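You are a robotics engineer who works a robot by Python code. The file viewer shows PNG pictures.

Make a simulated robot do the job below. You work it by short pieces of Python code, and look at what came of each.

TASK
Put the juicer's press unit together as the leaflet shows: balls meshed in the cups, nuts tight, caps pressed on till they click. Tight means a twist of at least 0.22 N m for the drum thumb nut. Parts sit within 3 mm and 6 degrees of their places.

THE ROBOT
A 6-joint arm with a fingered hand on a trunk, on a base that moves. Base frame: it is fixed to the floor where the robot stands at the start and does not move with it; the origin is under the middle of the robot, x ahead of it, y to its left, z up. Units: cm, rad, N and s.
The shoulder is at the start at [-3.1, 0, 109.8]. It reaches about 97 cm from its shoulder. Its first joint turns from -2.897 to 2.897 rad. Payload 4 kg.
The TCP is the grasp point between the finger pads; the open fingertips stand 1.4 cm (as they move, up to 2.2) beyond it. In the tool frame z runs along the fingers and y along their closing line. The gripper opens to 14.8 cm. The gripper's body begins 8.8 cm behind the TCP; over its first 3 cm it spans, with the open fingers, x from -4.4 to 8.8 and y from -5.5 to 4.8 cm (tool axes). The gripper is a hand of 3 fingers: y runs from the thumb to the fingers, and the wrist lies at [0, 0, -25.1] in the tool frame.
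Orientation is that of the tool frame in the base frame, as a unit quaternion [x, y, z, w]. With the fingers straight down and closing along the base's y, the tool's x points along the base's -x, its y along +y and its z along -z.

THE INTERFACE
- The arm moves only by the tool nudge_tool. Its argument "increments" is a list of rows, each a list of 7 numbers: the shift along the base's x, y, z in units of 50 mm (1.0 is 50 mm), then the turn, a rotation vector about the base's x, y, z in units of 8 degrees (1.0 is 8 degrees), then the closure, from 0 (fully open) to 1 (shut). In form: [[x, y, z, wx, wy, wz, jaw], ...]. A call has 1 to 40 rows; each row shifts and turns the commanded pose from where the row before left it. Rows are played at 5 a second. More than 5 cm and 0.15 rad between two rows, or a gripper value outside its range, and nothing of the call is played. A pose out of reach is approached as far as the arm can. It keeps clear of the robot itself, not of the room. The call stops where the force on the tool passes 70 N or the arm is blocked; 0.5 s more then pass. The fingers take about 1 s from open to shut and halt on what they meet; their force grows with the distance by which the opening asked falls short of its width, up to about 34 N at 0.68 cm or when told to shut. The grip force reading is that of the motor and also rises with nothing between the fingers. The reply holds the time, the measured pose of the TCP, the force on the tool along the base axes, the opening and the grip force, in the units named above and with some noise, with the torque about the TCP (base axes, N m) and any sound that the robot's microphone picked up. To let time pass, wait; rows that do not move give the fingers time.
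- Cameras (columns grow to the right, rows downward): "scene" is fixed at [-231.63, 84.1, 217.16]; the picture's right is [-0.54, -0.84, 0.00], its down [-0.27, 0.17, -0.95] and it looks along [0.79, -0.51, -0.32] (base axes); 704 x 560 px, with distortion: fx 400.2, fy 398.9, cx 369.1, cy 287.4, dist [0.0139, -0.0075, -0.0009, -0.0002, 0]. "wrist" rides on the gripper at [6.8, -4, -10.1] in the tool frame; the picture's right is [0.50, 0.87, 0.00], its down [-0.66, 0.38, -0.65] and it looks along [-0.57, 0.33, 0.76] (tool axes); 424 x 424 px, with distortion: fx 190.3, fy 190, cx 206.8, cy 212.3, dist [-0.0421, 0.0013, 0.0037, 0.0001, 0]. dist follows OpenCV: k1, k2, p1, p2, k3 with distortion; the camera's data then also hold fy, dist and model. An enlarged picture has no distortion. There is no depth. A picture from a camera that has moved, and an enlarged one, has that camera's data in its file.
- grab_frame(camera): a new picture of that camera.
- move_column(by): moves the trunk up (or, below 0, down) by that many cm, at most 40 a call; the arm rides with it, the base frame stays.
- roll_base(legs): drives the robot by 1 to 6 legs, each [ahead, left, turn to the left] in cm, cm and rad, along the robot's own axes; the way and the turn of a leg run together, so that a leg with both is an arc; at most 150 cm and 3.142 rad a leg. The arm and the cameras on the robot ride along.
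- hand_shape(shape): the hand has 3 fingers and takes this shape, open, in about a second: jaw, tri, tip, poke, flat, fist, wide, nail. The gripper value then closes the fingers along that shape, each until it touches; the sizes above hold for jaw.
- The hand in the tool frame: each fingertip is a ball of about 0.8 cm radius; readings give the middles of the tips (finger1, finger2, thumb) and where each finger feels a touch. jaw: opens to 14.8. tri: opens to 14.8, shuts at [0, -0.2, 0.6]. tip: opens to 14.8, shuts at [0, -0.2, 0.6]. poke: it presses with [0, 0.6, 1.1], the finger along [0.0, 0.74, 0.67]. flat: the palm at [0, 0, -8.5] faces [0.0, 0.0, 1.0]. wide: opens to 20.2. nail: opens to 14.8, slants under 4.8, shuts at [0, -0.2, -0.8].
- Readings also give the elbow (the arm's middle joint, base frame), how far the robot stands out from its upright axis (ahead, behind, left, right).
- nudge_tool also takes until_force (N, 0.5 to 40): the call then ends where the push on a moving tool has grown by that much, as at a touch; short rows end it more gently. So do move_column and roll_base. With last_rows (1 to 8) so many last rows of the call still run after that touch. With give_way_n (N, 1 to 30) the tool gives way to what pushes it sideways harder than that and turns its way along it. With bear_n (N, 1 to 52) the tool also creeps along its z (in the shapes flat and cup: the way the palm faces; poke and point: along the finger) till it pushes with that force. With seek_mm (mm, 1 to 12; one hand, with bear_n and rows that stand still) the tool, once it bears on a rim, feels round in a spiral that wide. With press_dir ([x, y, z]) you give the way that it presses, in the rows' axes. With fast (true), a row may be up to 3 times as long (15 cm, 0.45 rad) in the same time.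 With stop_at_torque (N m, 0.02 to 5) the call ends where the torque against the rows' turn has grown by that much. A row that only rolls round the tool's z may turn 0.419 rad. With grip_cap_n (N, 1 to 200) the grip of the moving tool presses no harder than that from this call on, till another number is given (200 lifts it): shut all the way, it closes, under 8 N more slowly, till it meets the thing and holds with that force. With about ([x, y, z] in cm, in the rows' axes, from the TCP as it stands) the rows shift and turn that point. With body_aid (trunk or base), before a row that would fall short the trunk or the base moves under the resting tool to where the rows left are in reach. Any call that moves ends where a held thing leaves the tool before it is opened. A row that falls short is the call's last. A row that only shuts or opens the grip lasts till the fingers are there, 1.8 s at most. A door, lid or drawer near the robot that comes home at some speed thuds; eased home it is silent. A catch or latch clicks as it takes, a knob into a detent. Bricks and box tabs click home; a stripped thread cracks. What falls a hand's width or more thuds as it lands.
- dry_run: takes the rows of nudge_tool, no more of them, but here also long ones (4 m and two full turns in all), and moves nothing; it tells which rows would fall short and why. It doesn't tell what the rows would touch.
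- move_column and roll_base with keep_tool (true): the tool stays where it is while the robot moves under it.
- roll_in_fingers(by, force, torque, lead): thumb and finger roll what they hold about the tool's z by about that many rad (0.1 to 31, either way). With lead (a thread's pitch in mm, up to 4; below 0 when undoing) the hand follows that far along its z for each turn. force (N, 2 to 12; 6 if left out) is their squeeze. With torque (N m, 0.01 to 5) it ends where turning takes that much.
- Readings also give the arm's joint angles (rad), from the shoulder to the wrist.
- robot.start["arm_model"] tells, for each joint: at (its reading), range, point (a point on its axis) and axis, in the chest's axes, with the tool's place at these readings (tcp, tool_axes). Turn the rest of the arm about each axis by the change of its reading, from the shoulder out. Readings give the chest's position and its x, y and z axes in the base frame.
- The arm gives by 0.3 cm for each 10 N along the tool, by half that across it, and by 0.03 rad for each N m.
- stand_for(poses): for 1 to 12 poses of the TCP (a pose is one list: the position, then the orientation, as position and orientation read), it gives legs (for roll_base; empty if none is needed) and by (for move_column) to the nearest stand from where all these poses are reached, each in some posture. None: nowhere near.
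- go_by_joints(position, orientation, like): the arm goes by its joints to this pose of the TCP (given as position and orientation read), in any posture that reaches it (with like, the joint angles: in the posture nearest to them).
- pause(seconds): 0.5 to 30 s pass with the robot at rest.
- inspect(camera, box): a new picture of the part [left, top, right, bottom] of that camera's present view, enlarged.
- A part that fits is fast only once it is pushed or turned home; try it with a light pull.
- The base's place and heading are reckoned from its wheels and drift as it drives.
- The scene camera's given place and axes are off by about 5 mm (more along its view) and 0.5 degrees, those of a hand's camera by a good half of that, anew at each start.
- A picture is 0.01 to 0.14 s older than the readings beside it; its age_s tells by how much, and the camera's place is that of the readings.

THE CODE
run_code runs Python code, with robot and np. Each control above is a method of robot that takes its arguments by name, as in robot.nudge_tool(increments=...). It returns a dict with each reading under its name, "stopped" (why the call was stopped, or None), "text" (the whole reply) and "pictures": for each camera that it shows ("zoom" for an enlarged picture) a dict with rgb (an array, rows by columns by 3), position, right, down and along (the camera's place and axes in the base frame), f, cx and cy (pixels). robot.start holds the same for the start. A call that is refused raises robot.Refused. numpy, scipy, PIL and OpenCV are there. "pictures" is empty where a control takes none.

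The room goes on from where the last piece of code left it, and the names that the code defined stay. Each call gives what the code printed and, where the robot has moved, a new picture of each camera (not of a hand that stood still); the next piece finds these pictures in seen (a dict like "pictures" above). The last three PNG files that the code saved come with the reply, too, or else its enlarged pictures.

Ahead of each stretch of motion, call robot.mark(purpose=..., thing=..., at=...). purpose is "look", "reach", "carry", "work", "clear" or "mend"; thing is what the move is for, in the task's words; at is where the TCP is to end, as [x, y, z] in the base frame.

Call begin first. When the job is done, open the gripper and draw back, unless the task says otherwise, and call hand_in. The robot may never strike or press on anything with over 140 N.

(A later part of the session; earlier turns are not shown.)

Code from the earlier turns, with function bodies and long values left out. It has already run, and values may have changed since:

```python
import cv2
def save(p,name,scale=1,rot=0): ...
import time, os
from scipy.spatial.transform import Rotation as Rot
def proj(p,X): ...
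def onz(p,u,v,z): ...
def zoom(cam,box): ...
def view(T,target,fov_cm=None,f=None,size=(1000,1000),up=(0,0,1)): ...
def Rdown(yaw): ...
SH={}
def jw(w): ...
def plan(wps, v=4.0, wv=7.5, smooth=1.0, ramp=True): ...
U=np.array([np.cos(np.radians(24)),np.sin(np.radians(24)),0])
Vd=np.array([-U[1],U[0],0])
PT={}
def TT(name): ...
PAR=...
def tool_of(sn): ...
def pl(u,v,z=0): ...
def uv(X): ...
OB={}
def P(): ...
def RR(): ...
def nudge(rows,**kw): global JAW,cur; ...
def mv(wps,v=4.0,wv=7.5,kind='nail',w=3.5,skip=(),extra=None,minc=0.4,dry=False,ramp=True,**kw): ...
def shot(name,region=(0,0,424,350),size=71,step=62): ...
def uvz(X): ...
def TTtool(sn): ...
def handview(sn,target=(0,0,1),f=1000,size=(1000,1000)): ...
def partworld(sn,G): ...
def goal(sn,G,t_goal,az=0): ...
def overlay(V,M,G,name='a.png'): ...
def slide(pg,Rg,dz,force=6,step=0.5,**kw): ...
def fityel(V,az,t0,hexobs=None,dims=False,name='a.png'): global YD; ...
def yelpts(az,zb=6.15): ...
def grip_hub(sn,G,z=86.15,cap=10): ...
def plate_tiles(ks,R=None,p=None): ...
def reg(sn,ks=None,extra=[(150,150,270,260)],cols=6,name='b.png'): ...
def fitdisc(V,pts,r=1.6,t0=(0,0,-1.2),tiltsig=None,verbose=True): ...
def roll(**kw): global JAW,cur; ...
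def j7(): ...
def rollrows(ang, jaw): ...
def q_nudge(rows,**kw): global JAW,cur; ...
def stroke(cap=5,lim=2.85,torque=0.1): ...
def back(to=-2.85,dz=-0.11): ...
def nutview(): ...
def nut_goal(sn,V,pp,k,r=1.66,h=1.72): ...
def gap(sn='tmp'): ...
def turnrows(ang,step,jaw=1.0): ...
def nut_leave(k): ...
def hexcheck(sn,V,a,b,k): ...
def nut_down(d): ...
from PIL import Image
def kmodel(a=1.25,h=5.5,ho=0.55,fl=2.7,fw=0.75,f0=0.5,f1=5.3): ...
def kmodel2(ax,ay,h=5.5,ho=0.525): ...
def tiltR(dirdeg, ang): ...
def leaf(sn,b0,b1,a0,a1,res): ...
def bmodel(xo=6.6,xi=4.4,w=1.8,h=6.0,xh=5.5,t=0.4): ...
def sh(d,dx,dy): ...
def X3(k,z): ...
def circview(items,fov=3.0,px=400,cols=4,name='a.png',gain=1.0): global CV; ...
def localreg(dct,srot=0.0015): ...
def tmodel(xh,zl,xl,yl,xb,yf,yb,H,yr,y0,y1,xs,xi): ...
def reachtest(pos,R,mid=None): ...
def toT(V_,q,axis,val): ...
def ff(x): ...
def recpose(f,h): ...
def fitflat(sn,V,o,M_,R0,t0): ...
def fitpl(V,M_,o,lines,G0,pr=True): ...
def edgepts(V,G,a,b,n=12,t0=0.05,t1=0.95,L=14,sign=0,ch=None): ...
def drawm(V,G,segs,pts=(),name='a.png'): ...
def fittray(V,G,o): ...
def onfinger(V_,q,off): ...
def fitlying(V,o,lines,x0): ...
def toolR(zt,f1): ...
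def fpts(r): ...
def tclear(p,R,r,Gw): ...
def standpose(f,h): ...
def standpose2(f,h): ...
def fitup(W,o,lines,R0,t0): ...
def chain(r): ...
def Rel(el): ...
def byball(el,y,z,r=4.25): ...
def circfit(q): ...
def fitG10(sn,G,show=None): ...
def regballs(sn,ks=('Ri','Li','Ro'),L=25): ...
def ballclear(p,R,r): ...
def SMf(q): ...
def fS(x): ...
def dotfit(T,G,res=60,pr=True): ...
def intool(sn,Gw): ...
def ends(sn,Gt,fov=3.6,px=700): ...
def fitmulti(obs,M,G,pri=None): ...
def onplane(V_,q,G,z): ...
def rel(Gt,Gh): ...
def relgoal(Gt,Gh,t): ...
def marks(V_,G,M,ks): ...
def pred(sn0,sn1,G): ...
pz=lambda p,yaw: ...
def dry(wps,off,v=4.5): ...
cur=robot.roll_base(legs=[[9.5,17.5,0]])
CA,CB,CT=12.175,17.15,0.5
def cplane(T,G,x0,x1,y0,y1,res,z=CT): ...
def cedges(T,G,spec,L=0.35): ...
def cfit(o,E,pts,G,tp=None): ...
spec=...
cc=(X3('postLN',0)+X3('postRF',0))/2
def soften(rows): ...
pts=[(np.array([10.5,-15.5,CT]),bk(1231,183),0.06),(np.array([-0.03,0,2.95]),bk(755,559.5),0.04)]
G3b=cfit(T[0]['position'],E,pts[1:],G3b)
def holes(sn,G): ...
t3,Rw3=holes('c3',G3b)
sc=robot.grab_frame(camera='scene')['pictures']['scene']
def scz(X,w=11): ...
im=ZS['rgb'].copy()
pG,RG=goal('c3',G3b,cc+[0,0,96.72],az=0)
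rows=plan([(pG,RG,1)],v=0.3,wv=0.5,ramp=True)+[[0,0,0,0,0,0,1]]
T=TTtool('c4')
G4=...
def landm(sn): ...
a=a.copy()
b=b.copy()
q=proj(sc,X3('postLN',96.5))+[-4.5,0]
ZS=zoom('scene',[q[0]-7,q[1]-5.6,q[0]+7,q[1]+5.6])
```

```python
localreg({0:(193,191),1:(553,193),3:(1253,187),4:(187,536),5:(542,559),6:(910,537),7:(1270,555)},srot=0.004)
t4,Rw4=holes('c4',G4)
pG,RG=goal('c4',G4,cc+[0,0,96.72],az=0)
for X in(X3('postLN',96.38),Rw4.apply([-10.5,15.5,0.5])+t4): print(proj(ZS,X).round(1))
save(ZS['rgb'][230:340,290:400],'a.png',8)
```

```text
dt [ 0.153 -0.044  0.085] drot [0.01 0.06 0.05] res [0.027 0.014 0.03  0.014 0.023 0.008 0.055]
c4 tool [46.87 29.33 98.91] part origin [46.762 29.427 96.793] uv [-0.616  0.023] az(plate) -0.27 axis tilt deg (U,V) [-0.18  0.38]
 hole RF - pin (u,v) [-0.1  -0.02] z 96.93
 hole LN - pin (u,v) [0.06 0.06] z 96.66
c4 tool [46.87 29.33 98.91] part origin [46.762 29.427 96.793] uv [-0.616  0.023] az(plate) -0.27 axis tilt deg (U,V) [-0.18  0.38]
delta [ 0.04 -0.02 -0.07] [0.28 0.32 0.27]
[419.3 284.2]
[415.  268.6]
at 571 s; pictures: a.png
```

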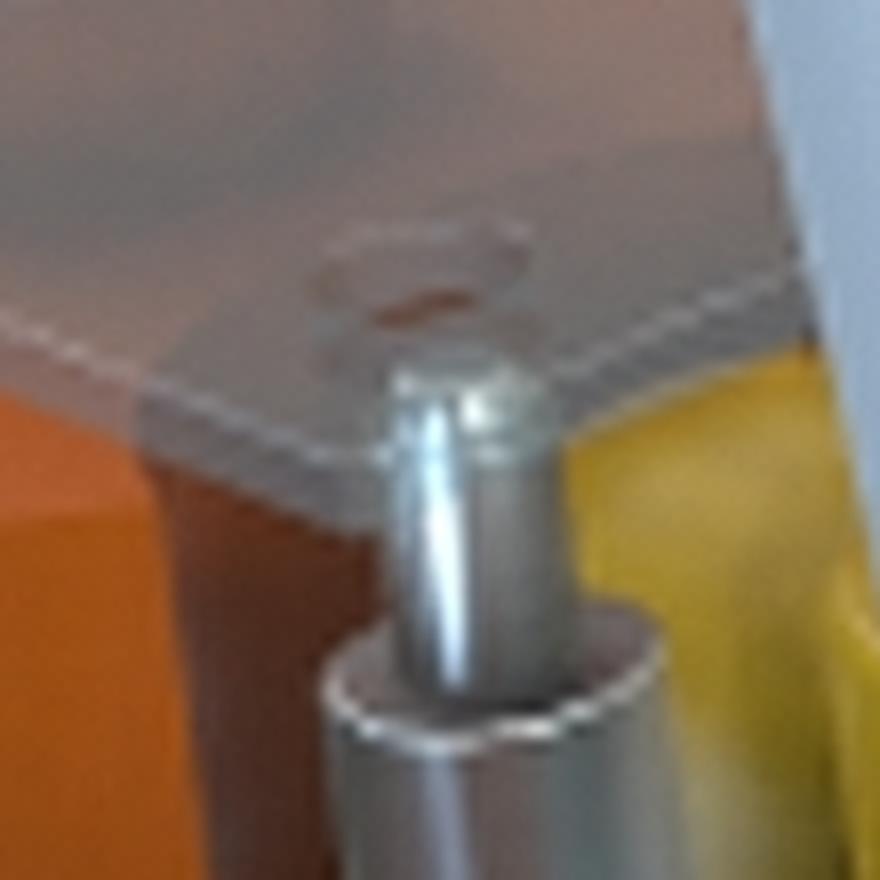

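```python
rows=plan([(pG,RG,1)],ramp=False)+[[0,0,-z/5,0,0,0,1] for z in(0.15,0.2,0.25,0.3,0.3)]
nudge(rows,until_force=3)
shot('c5',(0,0,424,330)); SH['c5']['dp']=SH['c4']['dp'].copy()
T=TTtool('c5'); G5=G4
for L in(0.2,0.12): G5=cfit(T[0]['position'],cedges(T,G5,spec,L),pts[1:],G5)
holes('c5',G5)
def twoview(sn):
    v=view(TT(sn),X3('postRF',95.5),fov_cm=5,size=(700,700))['rgb']
    q=proj(sc,X3('postLN',96.5))+[-4.5,0]; Z=zoom('scene',[q[0]-7,q[1]-5.6,q[0]+7,q[1]+5.6])
    save(np.hstack([v,cv2.resize(Z['rgb'][240:350,290:400],(700,700),interpolation=cv2.INTER_CUBIC)]),'a.png')
twoview('c5')
```

```text
t 572.1 p [47.1, 29.11, 98.62] yaw -132.7 tilt [-0.004  0.005] F [0.0, -0.9, -4.2] T [0.02, 0.04, -0.03] w 3.08 g 28.5 STOP stopped in row 5: the force on the tool changed by as much as was asked; the commanded pose now lies on the row's line, as far along as the tool got
    touch: [[1.22, 0.61, 0.35], [-1.28, 0.61, 0.38], [0.05, -1.7, 0.39]]
    joints allow a turn about the tool's z of: [2.094, -3.665]
    stopped in row 5: the force on the tool changed by as much as was asked; the commanded pose now lies on the row's line, as far along as the tool got
rot [ 0.24 -0.09  0.55] [0.09 0.21 0.11] t [-0.081 -0.028  2.097] [0.039 0.053 0.021] res [-0.6 -0.6 -0.9 -4.6  2.5  2.5  1.5  0.3  0.  -0.4 -0.9 -0.2  1.1  0.5
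  0.6 -0.2 -0.3 -0.6 -1.   3.7 -0.5 -0.4 -0.2 -0.1 -0.1 -0.1 -0.   0.5
  0.3  0.4  1.3  2.4]
rot [-0.06 -0.    0.13] [0.08 0.08 0.12] t [-0.058 -0.076  2.094] [0.023 0.051 0.012] res [-1.5 -1.6  1.1  1.3  1.1 -0.3 -0.7 -0.8  0.1  0.8  0.3  0.4 -0.  -0.5
 -0.4 -0.6 -0.3  0.7  0.3  0.3 -0.4 -0.1 -0.2 -0.2  0.   0.   0.  -0.6
  0.4  0.3  0.3  0.3  1.3  1. ]
c5 tool [47.15 29.14 98.56] part origin [47.04  29.168 96.467] uv [-0.464 -0.326] az(plate) 0.93 axis tilt deg (U,V) [-0.03 -0.29]
 hole RF - pin (u,v) [ 0.37 -0.14] z 96.39
 hole LN - pin (u,v) [-0.12 -0.51] z 96.54
at 572 s; pictures: scene, wrist, a.png
```

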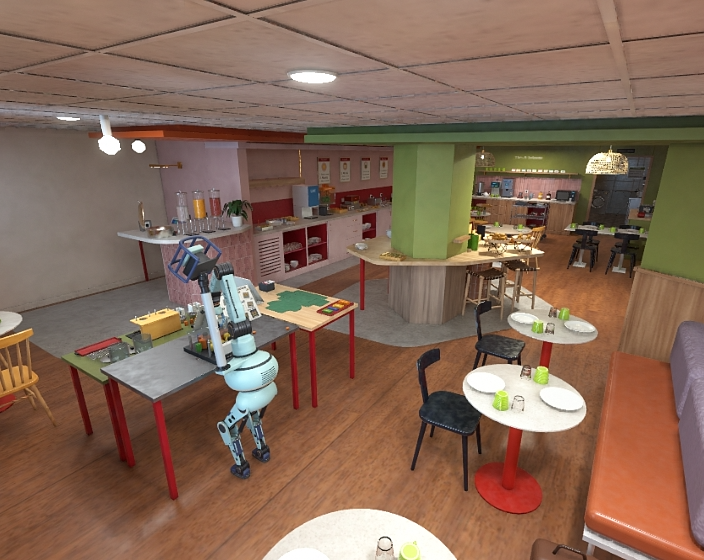

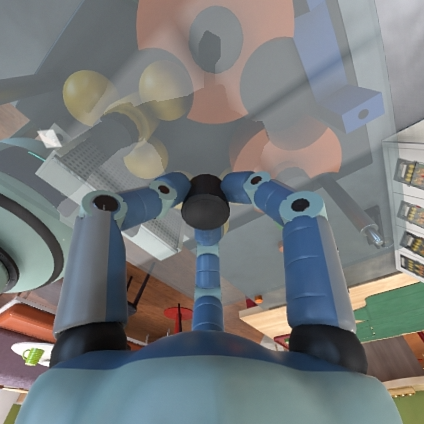

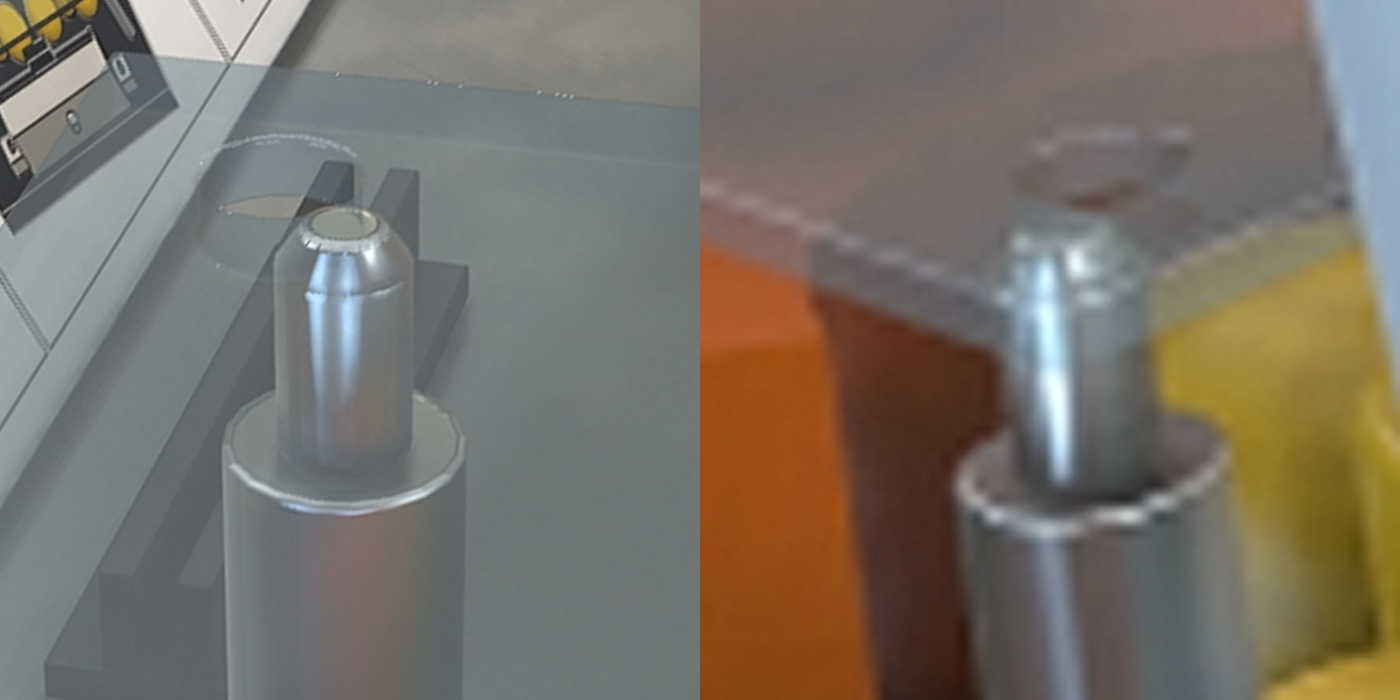

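```python
for L in(0.25,0.12): G5=cfit(T[0]['position'],cedges(T,G5,spec,L),[],G5)
landm('c5')
def hk(T,G):
    a,_=cplane(T,G,8.5,12.5,-17.5,-9.5,110); b,_=cplane(T,G,-2,2,-2,2,110,z=2.95)
    a=a.copy();b=b.copy(); cv2.circle(a,(int(6*110),int(2*110)),int(0.62*110),(255,0,0),1); cv2.circle(b,(220,223),int(1.6*110),(255,0,0),1)
    cv2.line(a,(0,int((12.5-CA)*110)),(880,int((12.5-CA)*110)),(0,255,0),1); cv2.line(a,(int((CB-9.5)*110),0),(int((CB-9.5)*110),440),(0,255,0),1); save(np.hstack([a,b]),'b.png')
hk(T,G5); holes('c5',G5)
```

```text
rot [-0.24  0.17  0.39] [0.09 0.08 0.11] t [ 0.03  -0.223  2.114] [0.021 0.051 0.011] res [-1.2 -0.3  2.5  0.1 -0.   0.1  3.9  0.3 -0.7 -0.6 -0.5 -0.4  0.8 -0.1
 -0.2  0.1  0.1 -0.  -0.2  0.3  0.1  0.2 -0.4 -0.  -0.  -0.1 -0.1  0.1
  0.1  0.1 -0.8  0.1  0.1  0.1  0.1]
rot [ 0.    0.03 -0.02] [0.08 0.07 0.1 ] t [ 0.029 -0.214  2.12 ] [0.019 0.047 0.01 ] res [-0.5 -0.3  0.7 -0.   0.2  0.2  0.4  0.4 -0.6 -0.4 -0.4 -0.4  0.8 -0.
 -0.   0.3  0.  -0.2 -0.4  0.3  0.3  0.3 -0.4 -0.2  0.1 -0.   0.   0.
  0.   0.   0.   0.  -0.9  0.3  0.1  0.1  0.1]
c5 tool [47.15 29.14 98.56] part origin [46.998 29.325 96.443] uv [-0.441 -0.165] az(plate) 1.31 axis tilt deg (U,V) [ 0.17 -0.06]
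 hole RF - pin (u,v) [0.5  0.09] z 96.4
 hole LN - pin (u,v) [-0.19 -0.42] z 96.49
at 572 s; pictures: a.png, b.png
```

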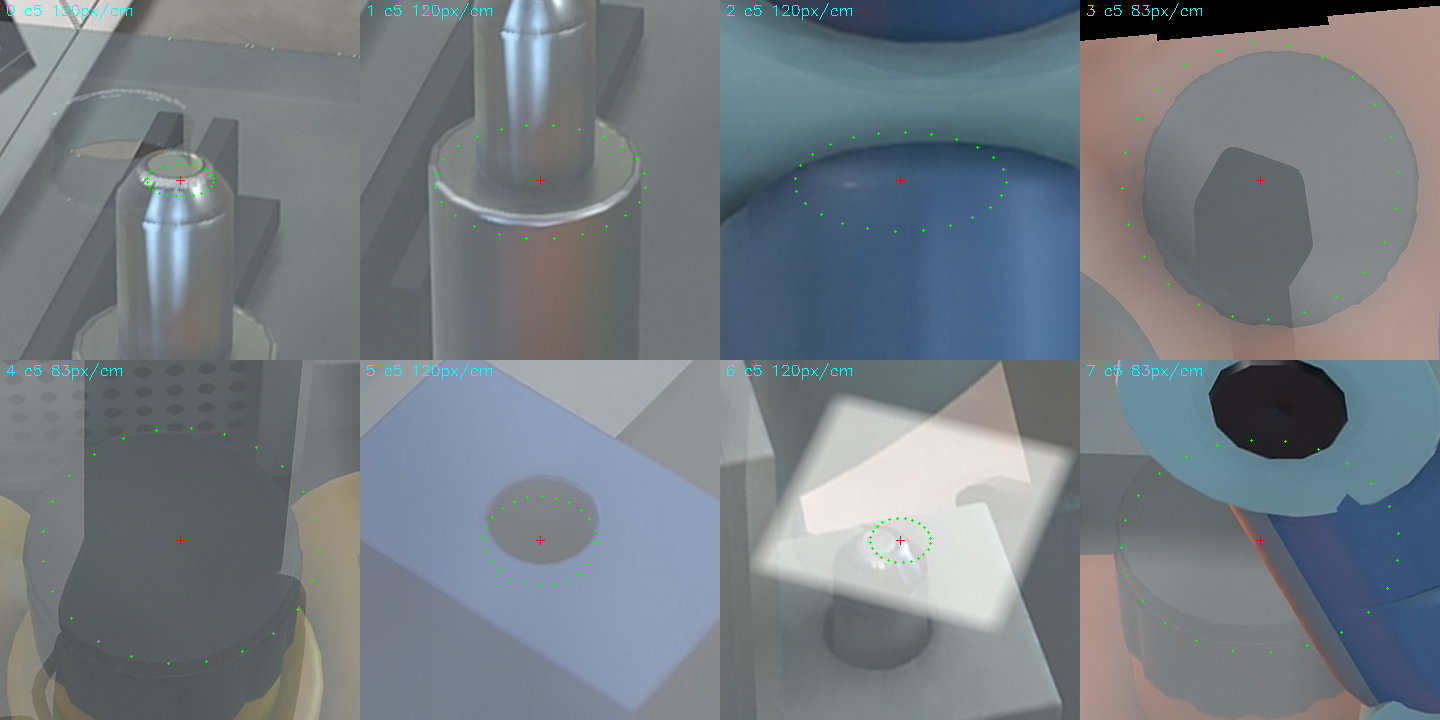

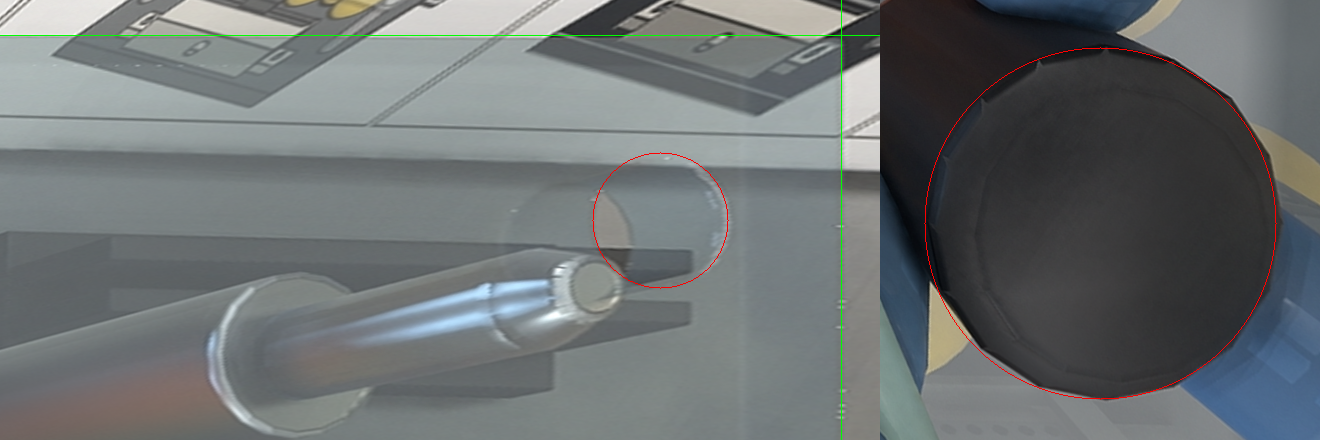

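```python
localreg({0:(175,164),1:(535,166),3:(1280,189),4:(161,548),5:(543,519),6:(880,543),7:(1250,520)},srot=0.004)
t5,Rw5=holes('c5',G5)
pG,RG=goal('c5',G5,cc+[0,0,t5[2]],az=0)
dz_=np.degrees((RG*RR().inv()).as_rotvec())[2]; RG=Rot.from_euler('z',dz_,degrees=True)*RR()
robot.mark(purpose='mend',thing='clear cover',at=[float(x) for x in pG])
rows=plan([(pG,RG,1)],v=0.3,wv=0.35,ramp=True)+[[0,0,0,0,0,0,1]]*2; print(len(rows))
nudge(rows)
shot('c6',(0,0,424,330)); SH['c6']['dp']=SH['c5']['dp'].copy()
T=TTtool('c6'); G6=G5
for L in(0.3,0.25,0.12): G6=cfit(T[0]['position'],cedges(T,G6,spec,L),[],G6)
holes('c6',G6); hk(T,G6); twoview('c6'); os.rename('a.png','c.png') if False else Image.open('a.png').save('c.png'); landm('c6')
```

```text
dt [-0.253  0.197 -0.067] drot [-0.11 -0.18  0.02] res [0.019 0.019 0.019 0.026 0.041 0.013 0.044]
c5 tool [46.93 29.32 98.5 ] part origin [46.785 29.498 96.384] uv [-0.567  0.079] az(plate) 1.33 axis tilt deg (U,V) [0.05 0.11]
 hole RF - pin (u,v) [0.38 0.34] z 96.4
 hole LN - pin (u,v) [-0.32 -0.18] z 96.36
c5 tool [46.93 29.32 98.5 ] part origin [46.785 29.498 96.384] uv [-0.567  0.079] az(plate) 1.33 axis tilt deg (U,V) [0.05 0.11]
delta [ 0.   -0.09 -0.  ] [ 0.12 -0.   -1.33]
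7
t 574.1 p [47.06, 29.05, 98.57] yaw -133.7 tilt [-0.005  0.007] F [0.1, -0.4, -5.5] T [-0.03, 0.0, -0.01] w 3.08 g 27.5  
    mean force: [-0.24, 0.12, -5.22]
    touch: [[1.29, 0.65, 0.38], [-1.29, 0.58, 0.42], [0.01, -1.86, 0.52]]
    joints allow a turn about the tool's z of: [2.094, -3.84]
    meas-cmd [-0.04  0.03 -0.05] [0.1  0.05 0.35]
rot [-0.43  0.22 -0.44] [0.08 0.1  0.1 ] t [ 0.081 -0.186  2.16 ] [0.023 0.049 0.012] res [-0.5 -0.4 -0.3  2.9  0.   0.1  2.3  0.2 -0.7 -0.6 -0.4 -0.3  0.8 -1.1
 -0.7 -0.2  0.1  0.5  1.   1.5 -9.1  1.9 -0.6 -0.1 -0.1  0.   0.1  0.1
 -0.1 -0.   0.1  0.   0.  -0.  -0.1]
rot [ 0.01 -0.43 -0.01] [0.08 0.08 0.1 ] t [ 0.013 -0.214  2.122] [0.02  0.049 0.011] res [-0.6 -0.4 -0.2  2.5  0.1  0.1  2.3  0.3 -0.5 -0.5 -0.5 -0.5  0.7 -0.
  0.1  0.2 -1.2  0.2  0.1  0.2  0.2  0.1 -0.1 -0.2 -0.  -0.  -0.  -0.
 -0.  -0.  -0.  -0.  -0.  -0.  -0.   0. ]
rot [-0.  0.  0.] [0.08 0.07 0.1 ] t [ 0.014 -0.217  2.123] [0.02  0.047 0.01 ] res [-0.5 -0.2 -0.2  1.5  0.   0.   1.8  0.3 -0.5 -0.5 -0.5 -0.5  0.8 -0.2
  0.1  0.1 -0.4  0.3 -0.2  0.3  0.1  0.1 -0.1 -0.1 -0.1 -0.  -0.  -0.
 -0.  -0.  -0.  -0.  -0.  -0.  -0.  -0.  -0. ]
c6 tool [46.85 29.23 98.41] part origin [46.695 29.408 96.291] uv [-0.685  0.032] az(plate) -0.10 axis tilt deg (U,V) [-0.19  0.47]
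 hole RF - pin (u,v) [-0.13  0.02] z 96.45
 hole LN - pin (u,v) [-0.06  0.04] z 96.13
at 574 s; pictures: scene, wrist, b.png, c.png, a.png
```

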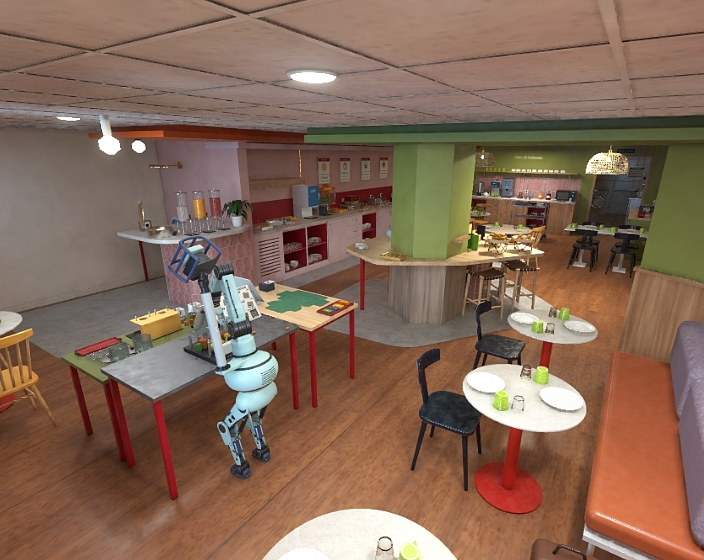

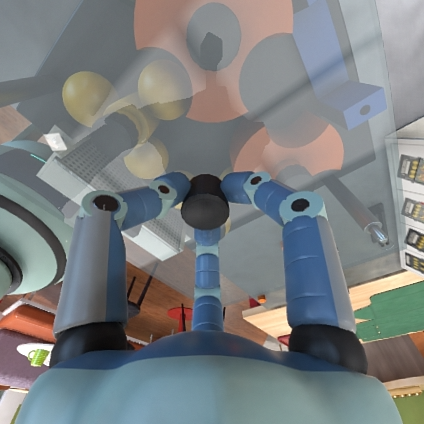

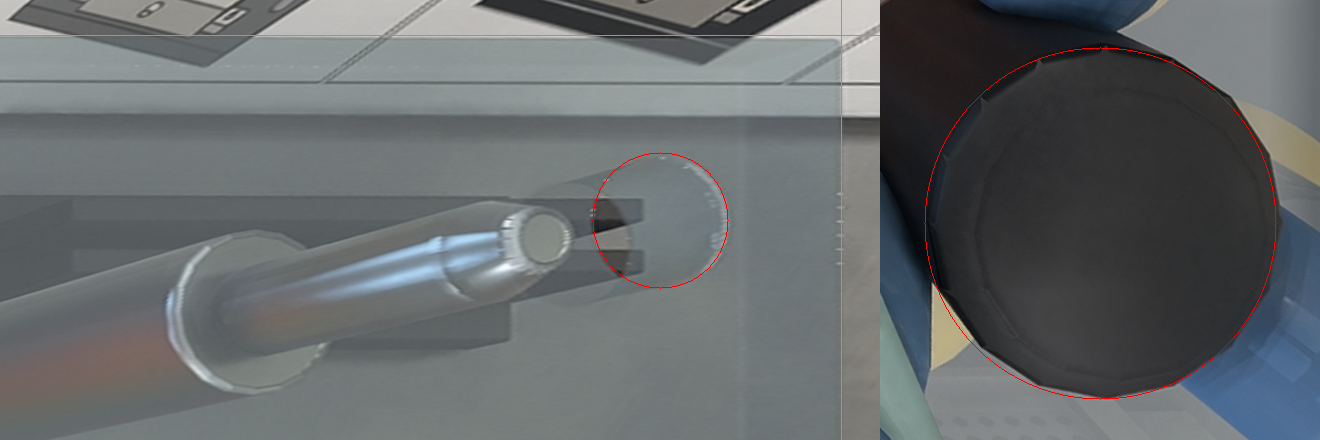

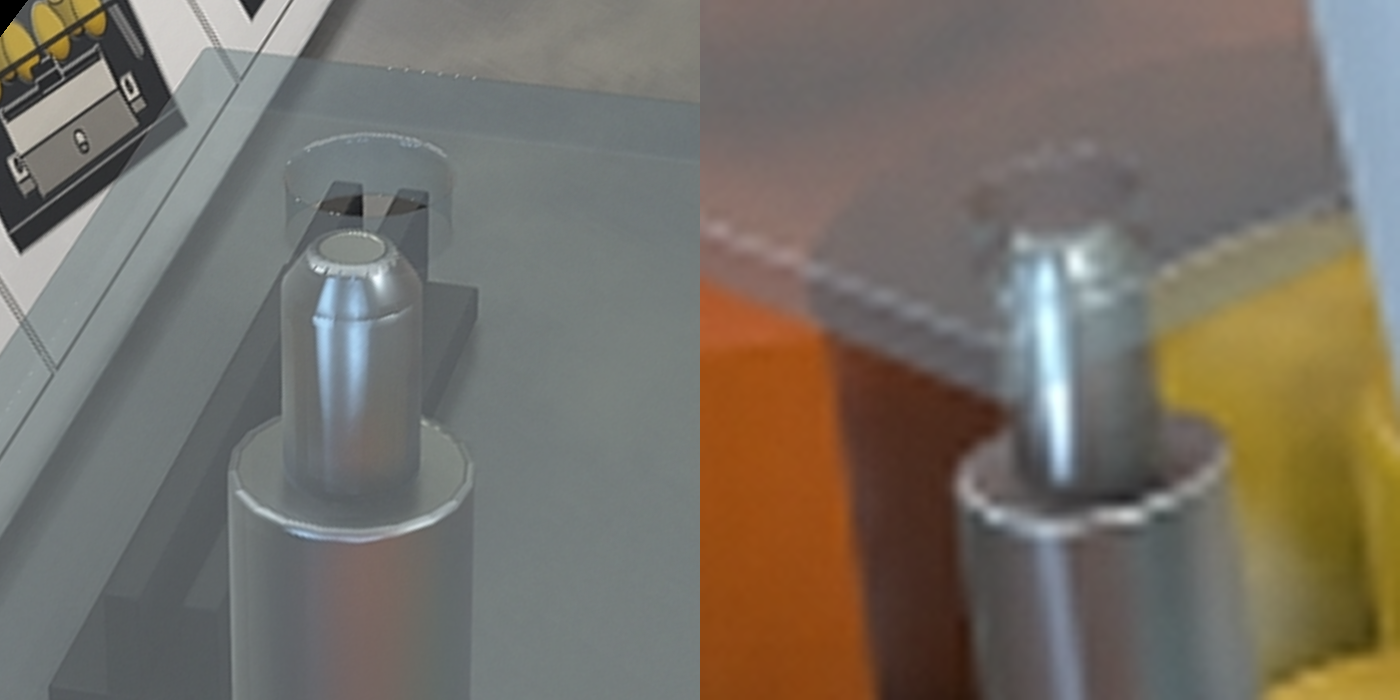

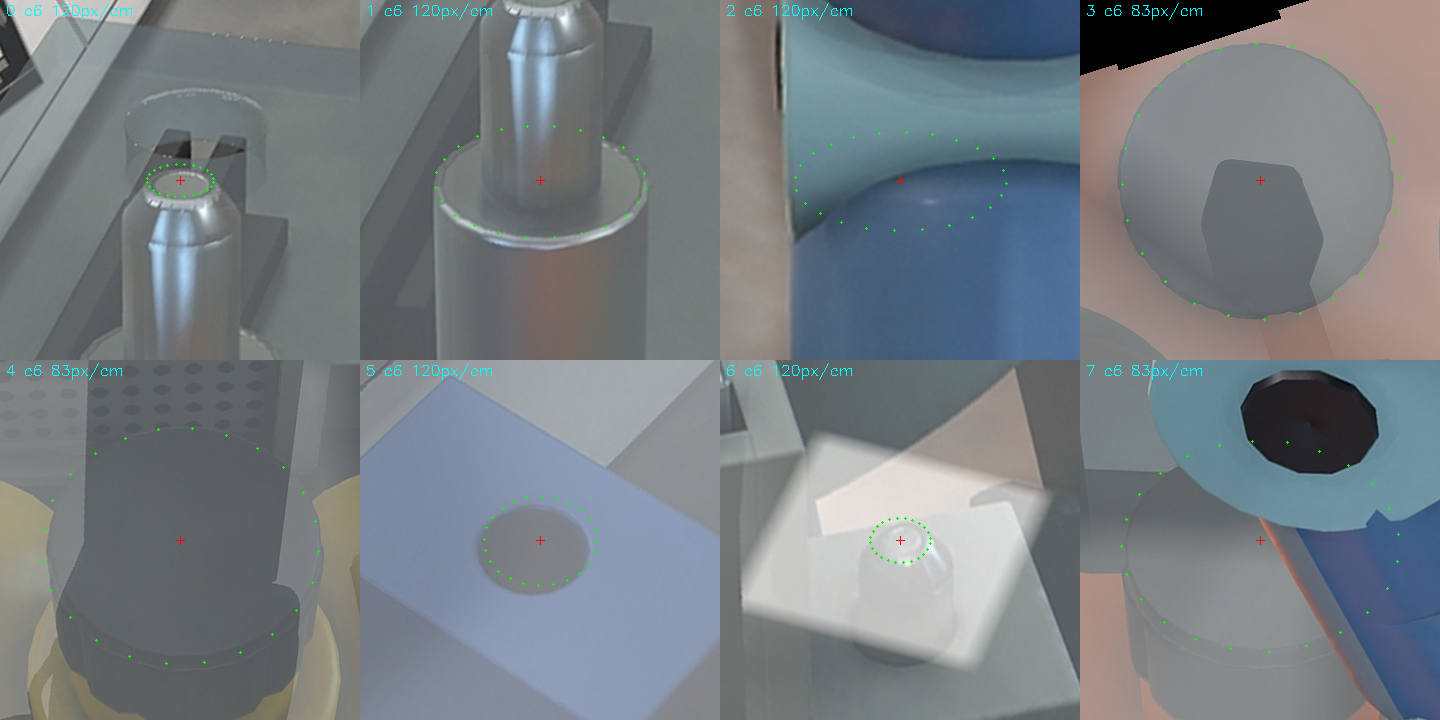

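```python
robot.mark(purpose='carry',thing='clear cover',at=[float(x) for x in P()+[0,0,-1.8]])
d=0.035*U/5
rows=[[float(d[0]),float(d[1]),-0.1/5,0,0,0,1]]*2+[[0,0,-z/5,0,0,0,1] for z in [0.15]*3+[0.25]*4+[0.15]*4]
nudge(rows,until_force=6)
shot('c7',(0,0,424,330)); SH['c7']['dp']=SH['c5']['dp'].copy()
T=TTtool('c7'); G7=G6
for L in(0.3,0.25,0.12): G7=cfit(T[0]['position'],cedges(T,G7,spec,L),[],G7)
holes('c7',G7); hk(T,G7); twoview('c7')
```

```text
t 577.1 p [47.23, 29.11, 96.72] yaw -134.1 tilt [-0.007  0.006] F [0.5, 0.9, -2.7] T [0.01, 0.01, 0.06] w 3.08 g 28.3 STOP stopped in row 12: the force on the tool changed by as much as was asked; the commanded pose now lies on the row's line, as far along as the tool got
    touch: [[1.35, 0.55, 0.46], [-1.2, 0.6, 0.4], [0.05, -1.87, 0.54]]
    joints allow a turn about the tool's z of: [2.094, -3.84]
    stopped in row 12: the force on the tool changed by as much as was asked; the commanded pose now lies on the row's line, as far along as the tool got
rot [-0.27 -0.17  0.47] [0.1  0.25 0.11] t [ 0.108 -0.433  2.15 ] [0.045 0.054 0.025] res [-0.5 -0.3 -0.2  0.2  0.4  0.6  0.7  1.1 -1.2 -0.8 -0.6 -0.4  1.   0.4
  0.4  0.3  0.1 -0.1 -0.3 -1.  -2.9  9.7 -1.3 -0.9 -0.4  0.1  0.5  1.3
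  1.5  5.   0.9 -2.9 -3.2 -0.2]
rot [0.06 0.27 0.05] [0.1  0.08 0.11] t [ 0.141 -0.411  2.164] [0.025 0.052 0.014] res [-0.6 -0.3 -0.1  0.2  0.5  0.7  1.   1.  -1.3 -0.8 -0.8 -0.5  1.  -0.1
 -0.1  0.2  0.4 -1.1  0.2  0.1  0.   0.   0.  -0.2  0.1 -1.1 -0.7 -0.3
  0.1  0.6  1.   1.4  4.1 -0.2 -3.9 -4.   0.6]
rot [-0.   -0.   -0.01] [0.09 0.08 0.11] t [ 0.142 -0.412  2.164] [0.024 0.052 0.012] res [-0.7 -0.5  0.   0.3  0.5  0.8  0.8  1.  -1.2 -0.7 -0.8 -0.5  1.   0.
  0.   0.   0.3 -0.7  0.   0.   0.2 -0.   0.2 -0.  -0.3 -1.  -0.8 -0.3
  0.2  0.5  1.   1.3 -0.2 -0.2  2.1 -0.7 -0.7]
c7 tool [46.85 29.44 96.75] part origin [46.642 29.843 94.588] uv [-0.561  0.452] az(plate) 0.08 axis tilt deg (U,V) [-0.11  0.66]
 hole RF - pin (u,v) [0.05 0.48] z 94.79
 hole LN - pin (u,v) [0.02 0.43] z 94.39
at 577 s; pictures: scene, wrist, b.png, a.png
```

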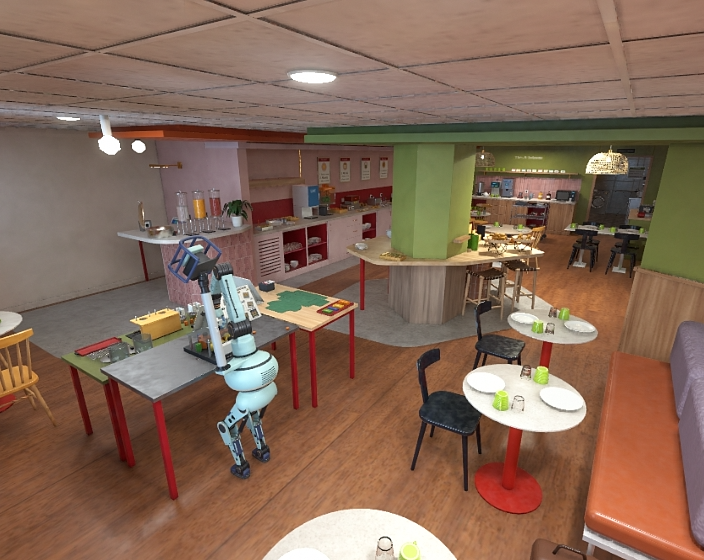

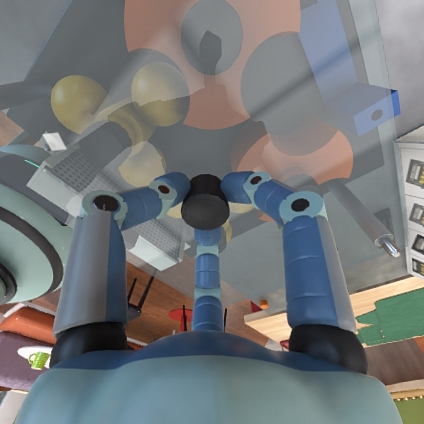

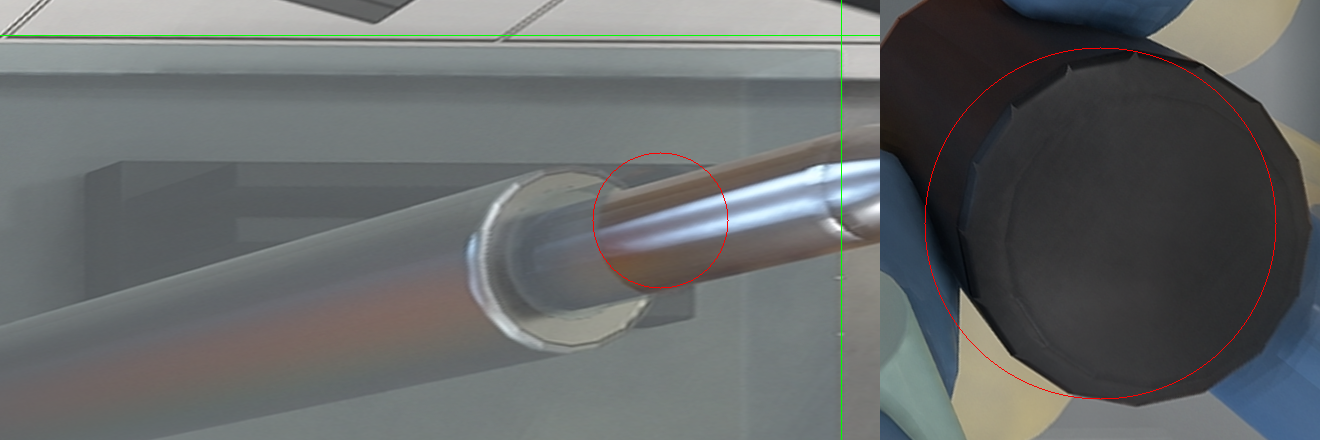

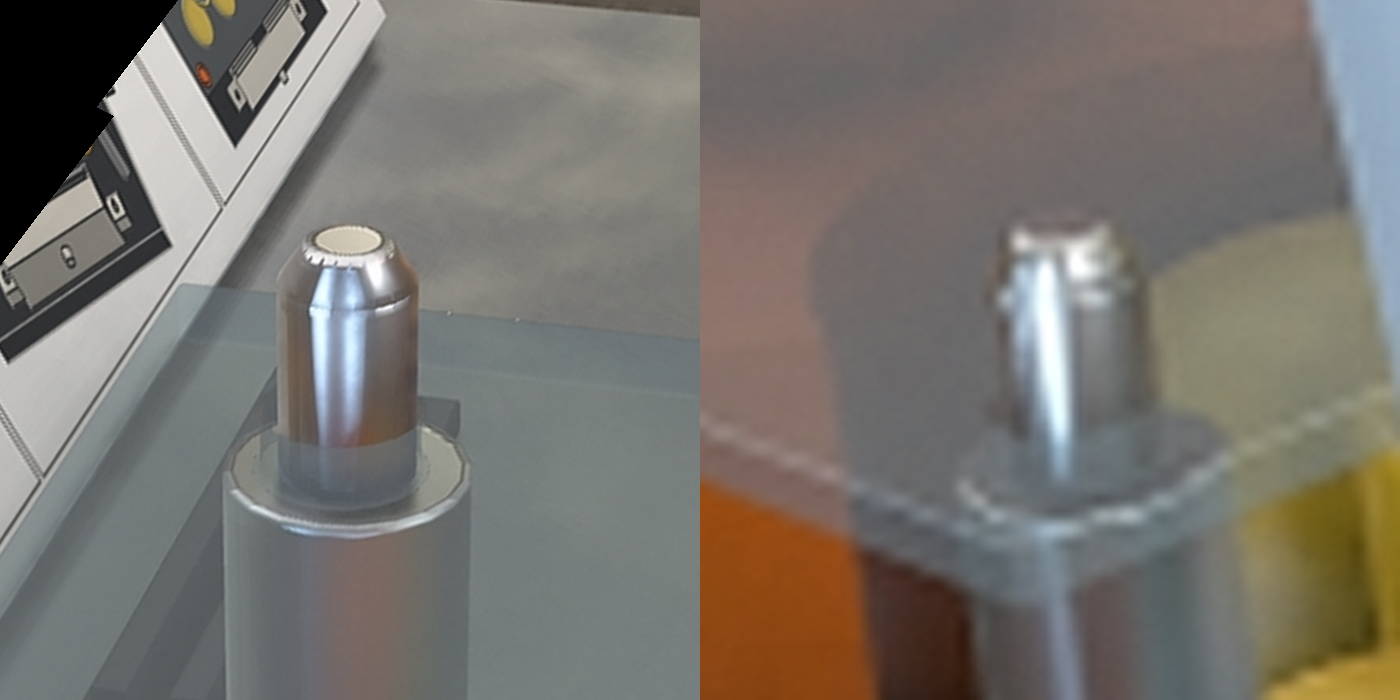

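```python
OB['cover']=(*cc[:2],PAR['th'],12.2,17.2,95.1); OB['knob']=(*cc[:2],1.62,97.8)
p0=P(); R0=RR(); DR4=SH['c5']['dp'][:3].copy(); DR4[2]=0; print(DR4)
robot.mark(purpose='clear',thing='clear cover',at=[float(x) for x in p0+[0,0,3.8]])
nudge([[0,0,0,0,0,0,j] for j in (0.8,jw(4.4),jw(5.2))]+[[0,0,z/5,0,0,0,jw(5.2)] for z in(0.8,1.5,1.5)])
print(cur['fingertips'])
c1=np.array([57.95,0.58,0])-DR4
robot.mark(purpose='reach',thing='orange cap',at=[float(x) for x in c1+[0,0,81.55]])
Rk=Rdown(-134)
mv([(pl(-1,-8,101),Rk,jw(5)),(pl(-1.8,-24,100),Rk,jw(4.6)),(c1+[0,0,95],Rk,jw(4.4)),(c1+[0,0,85.5],Rk,jw(4.4))],v=4,kind='jaw',w=4.6)
shot('p0',(0,0,424,330))
circview([('p0',c1+[0,0,79.9],1.2),('p0',c1+[0,0,81.5],1.2)],fov=4.5,px=640,cols=2)
print(uvz(TT('p0')[0]['position']),uvz(tool_of('p0')[0]),uvz(P()))
```

```text
[-0.34146376  0.42634038  0.        ]
t 579.5 p [47.08, 29.02, 100.58] yaw -134.2 tilt [-0.005  0.007] F [0.0, 0.2, -0.2] T [0.02, -0.01, 0.02] w 5.06 g 0.0  
    joints allow a turn about the tool's z of: [2.094, -3.84]
    meas-cmd [-0.15 -0.09  0.06] [ 0.04 -0.11 -0.11]
[[2.86, 1.69, 0.6], [-2.95, 1.65, 0.64], [0.08, -3.32, 0.65]]
clear [(1.31, 'knob', [47.5, 28.2, 100.6]), (2.41, 'cap1', [58.3, 0.2, 85.5]), (3.64, 'cover', [53.9, 10.4, 100.2])] rows 12
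t 582.4 p [58.21, 0.16, 85.44] yaw -134.1 tilt [-0.     0.006] F [1.2, -0.4, 0.1] T [0.01, -0.01, -0.02] w 4.48 g 0.0  
    joints allow a turn about the tool's z of: [2.793, -3.142]
    meas-cmd [-0.08  0.01 -0.06] [ 0.36  0.03 -0.1 ]
[  3.05 -25.01  95.76] [ -1.96 -31.49  85.56] [ -1.7  -31.42  85.5 ]
at 582 s; pictures: scene, wrist, a.png
```

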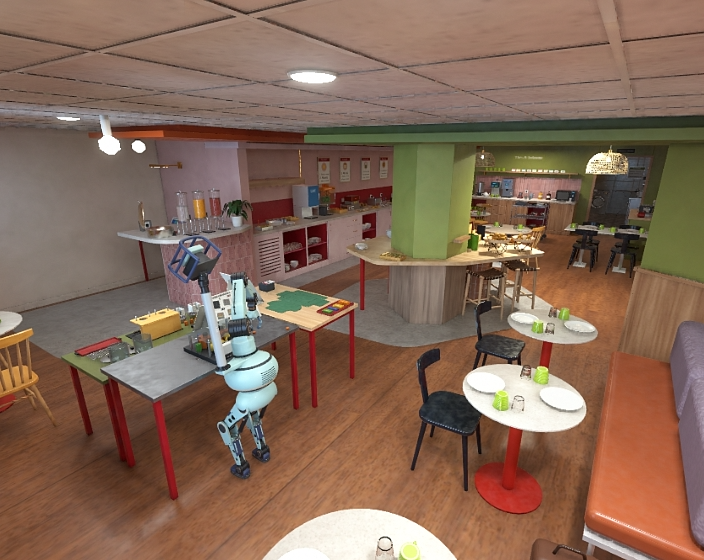

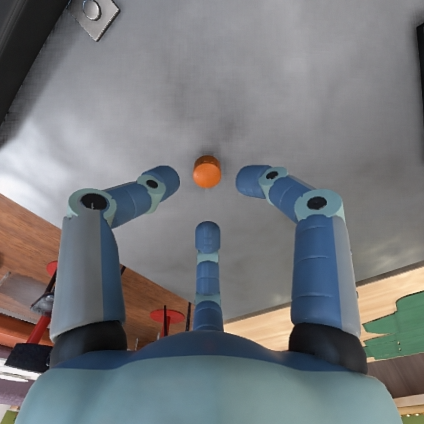

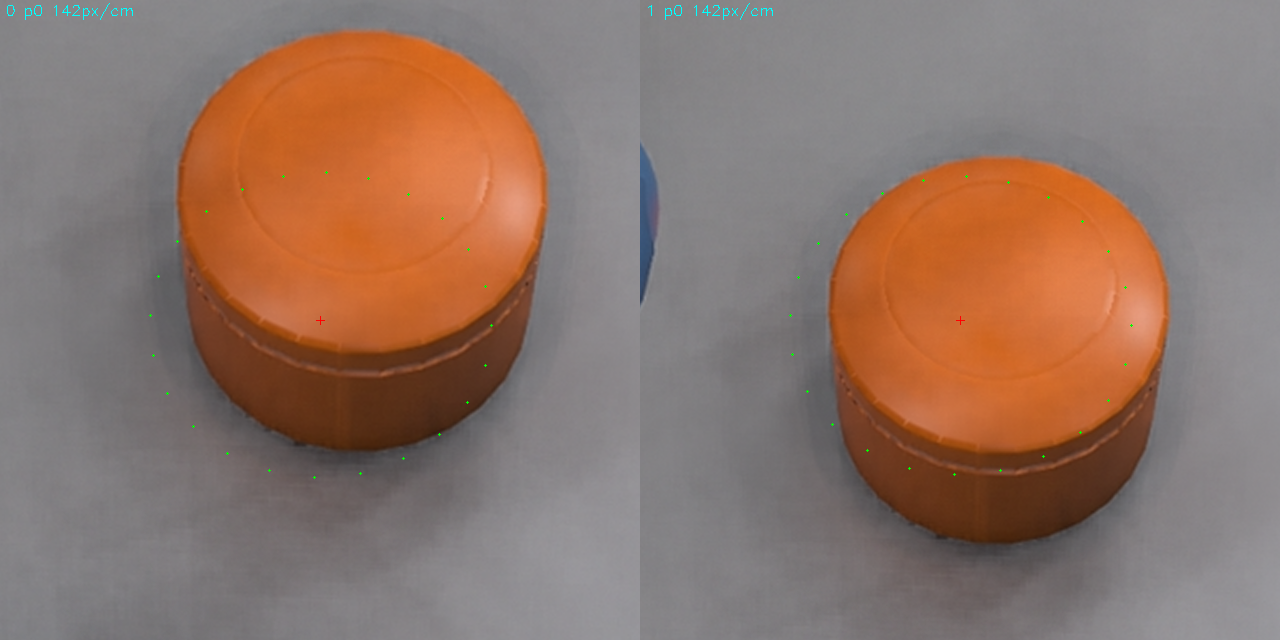

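```python
cb=onz(CV[0][2],358,294,79.9); ct=onz(CV[1][2],359,304,81.35); print(uvz(cb),uvz(ct))
pt,Mt=tool_of('p0'); cp=(cb+ct)/2
pg=P()+np.array([cp[0]-pt[0],cp[1]-pt[1],(79.9+1.57)-pt[2]])
dR=Rot.from_rotvec(np.cross(Mt[:,2],[0,0,-1])); print(np.degrees(dR.as_rotvec()).round(2),pg)
Rg=Rot.from_rotvec(0.5*dR.as_rotvec())*RR()
mv([(pg+[0,0,1.5],Rg,jw(4.0)),(pg,Rg,jw(3.6))],v=1.2,kind='jaw',w=3.6,skip=('cap1',),until_force=4)
nudge([[0,0,0,0,0,0,j] for j in (1,1,1)],grip_cap_n=7)
print(cur['fingertips'],cur.get('touch'))
shot('p1',(100,100,320,280))
Vg=handview('p1',(0,0,0.5),f=2200,size=(900,800)); save(Vg,'a.png')
```

```text
[ -2.03 -31.43  79.9 ] [ -2.05 -31.43  81.35]
[-0.17  0.03  0.  ] [58.1963998   0.17995657 81.41410546]
clear [(5.47, 'cover', [58.2, 0.2, 82.8]), (6.55, 'kR', [58.2, 0.2, 81.4]), (8.04, 'plate', [58.2, 0.2, 81.4])] rows 5
t 584.4 p [58.13, 0.17, 81.49] yaw -134.1 tilt [-0.     0.006] F [-0.2, 0.4, 0.4] T [-0.04, 0.02, 0.03] w 3.55 g 0.0  
    touch: [-, [-1.91, 1.41, 1.44], -]
    joints allow a turn about the tool's z of: [2.793, -3.142]
    meas-cmd [-0.07 -0.01  0.08] [ 0.45  0.01 -0.1 ]
t 585.5 p [58.12, 0.17, 81.47] yaw -134.1 tilt [-0.     0.006] F [-1.0, 0.5, 0.8] T [0.0, -0.02, -0.01] w 2.03 g 7.2  
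    mean force: [-0.22, 0.02, 1.27]
    touch: [[1.08, 0.46, 0.62], [-1.12, 0.5, 0.43], [0.03, -1.02, 0.54]]
    joints allow a turn about the tool's z of: [2.793, -3.142]
    meas-cmd [-0.08 -0.01  0.06] [ 0.45  0.01 -0.1 ]
[[1.56, 0.87, 0.66], [-1.56, 0.88, 0.44], [-0.02, -1.72, 0.6]] [[1.08, 0.46, 0.62], [-1.12, 0.5, 0.43], [0.03, -1.02, 0.54]]
at 585 s; pictures: scene, wrist, a.png
```

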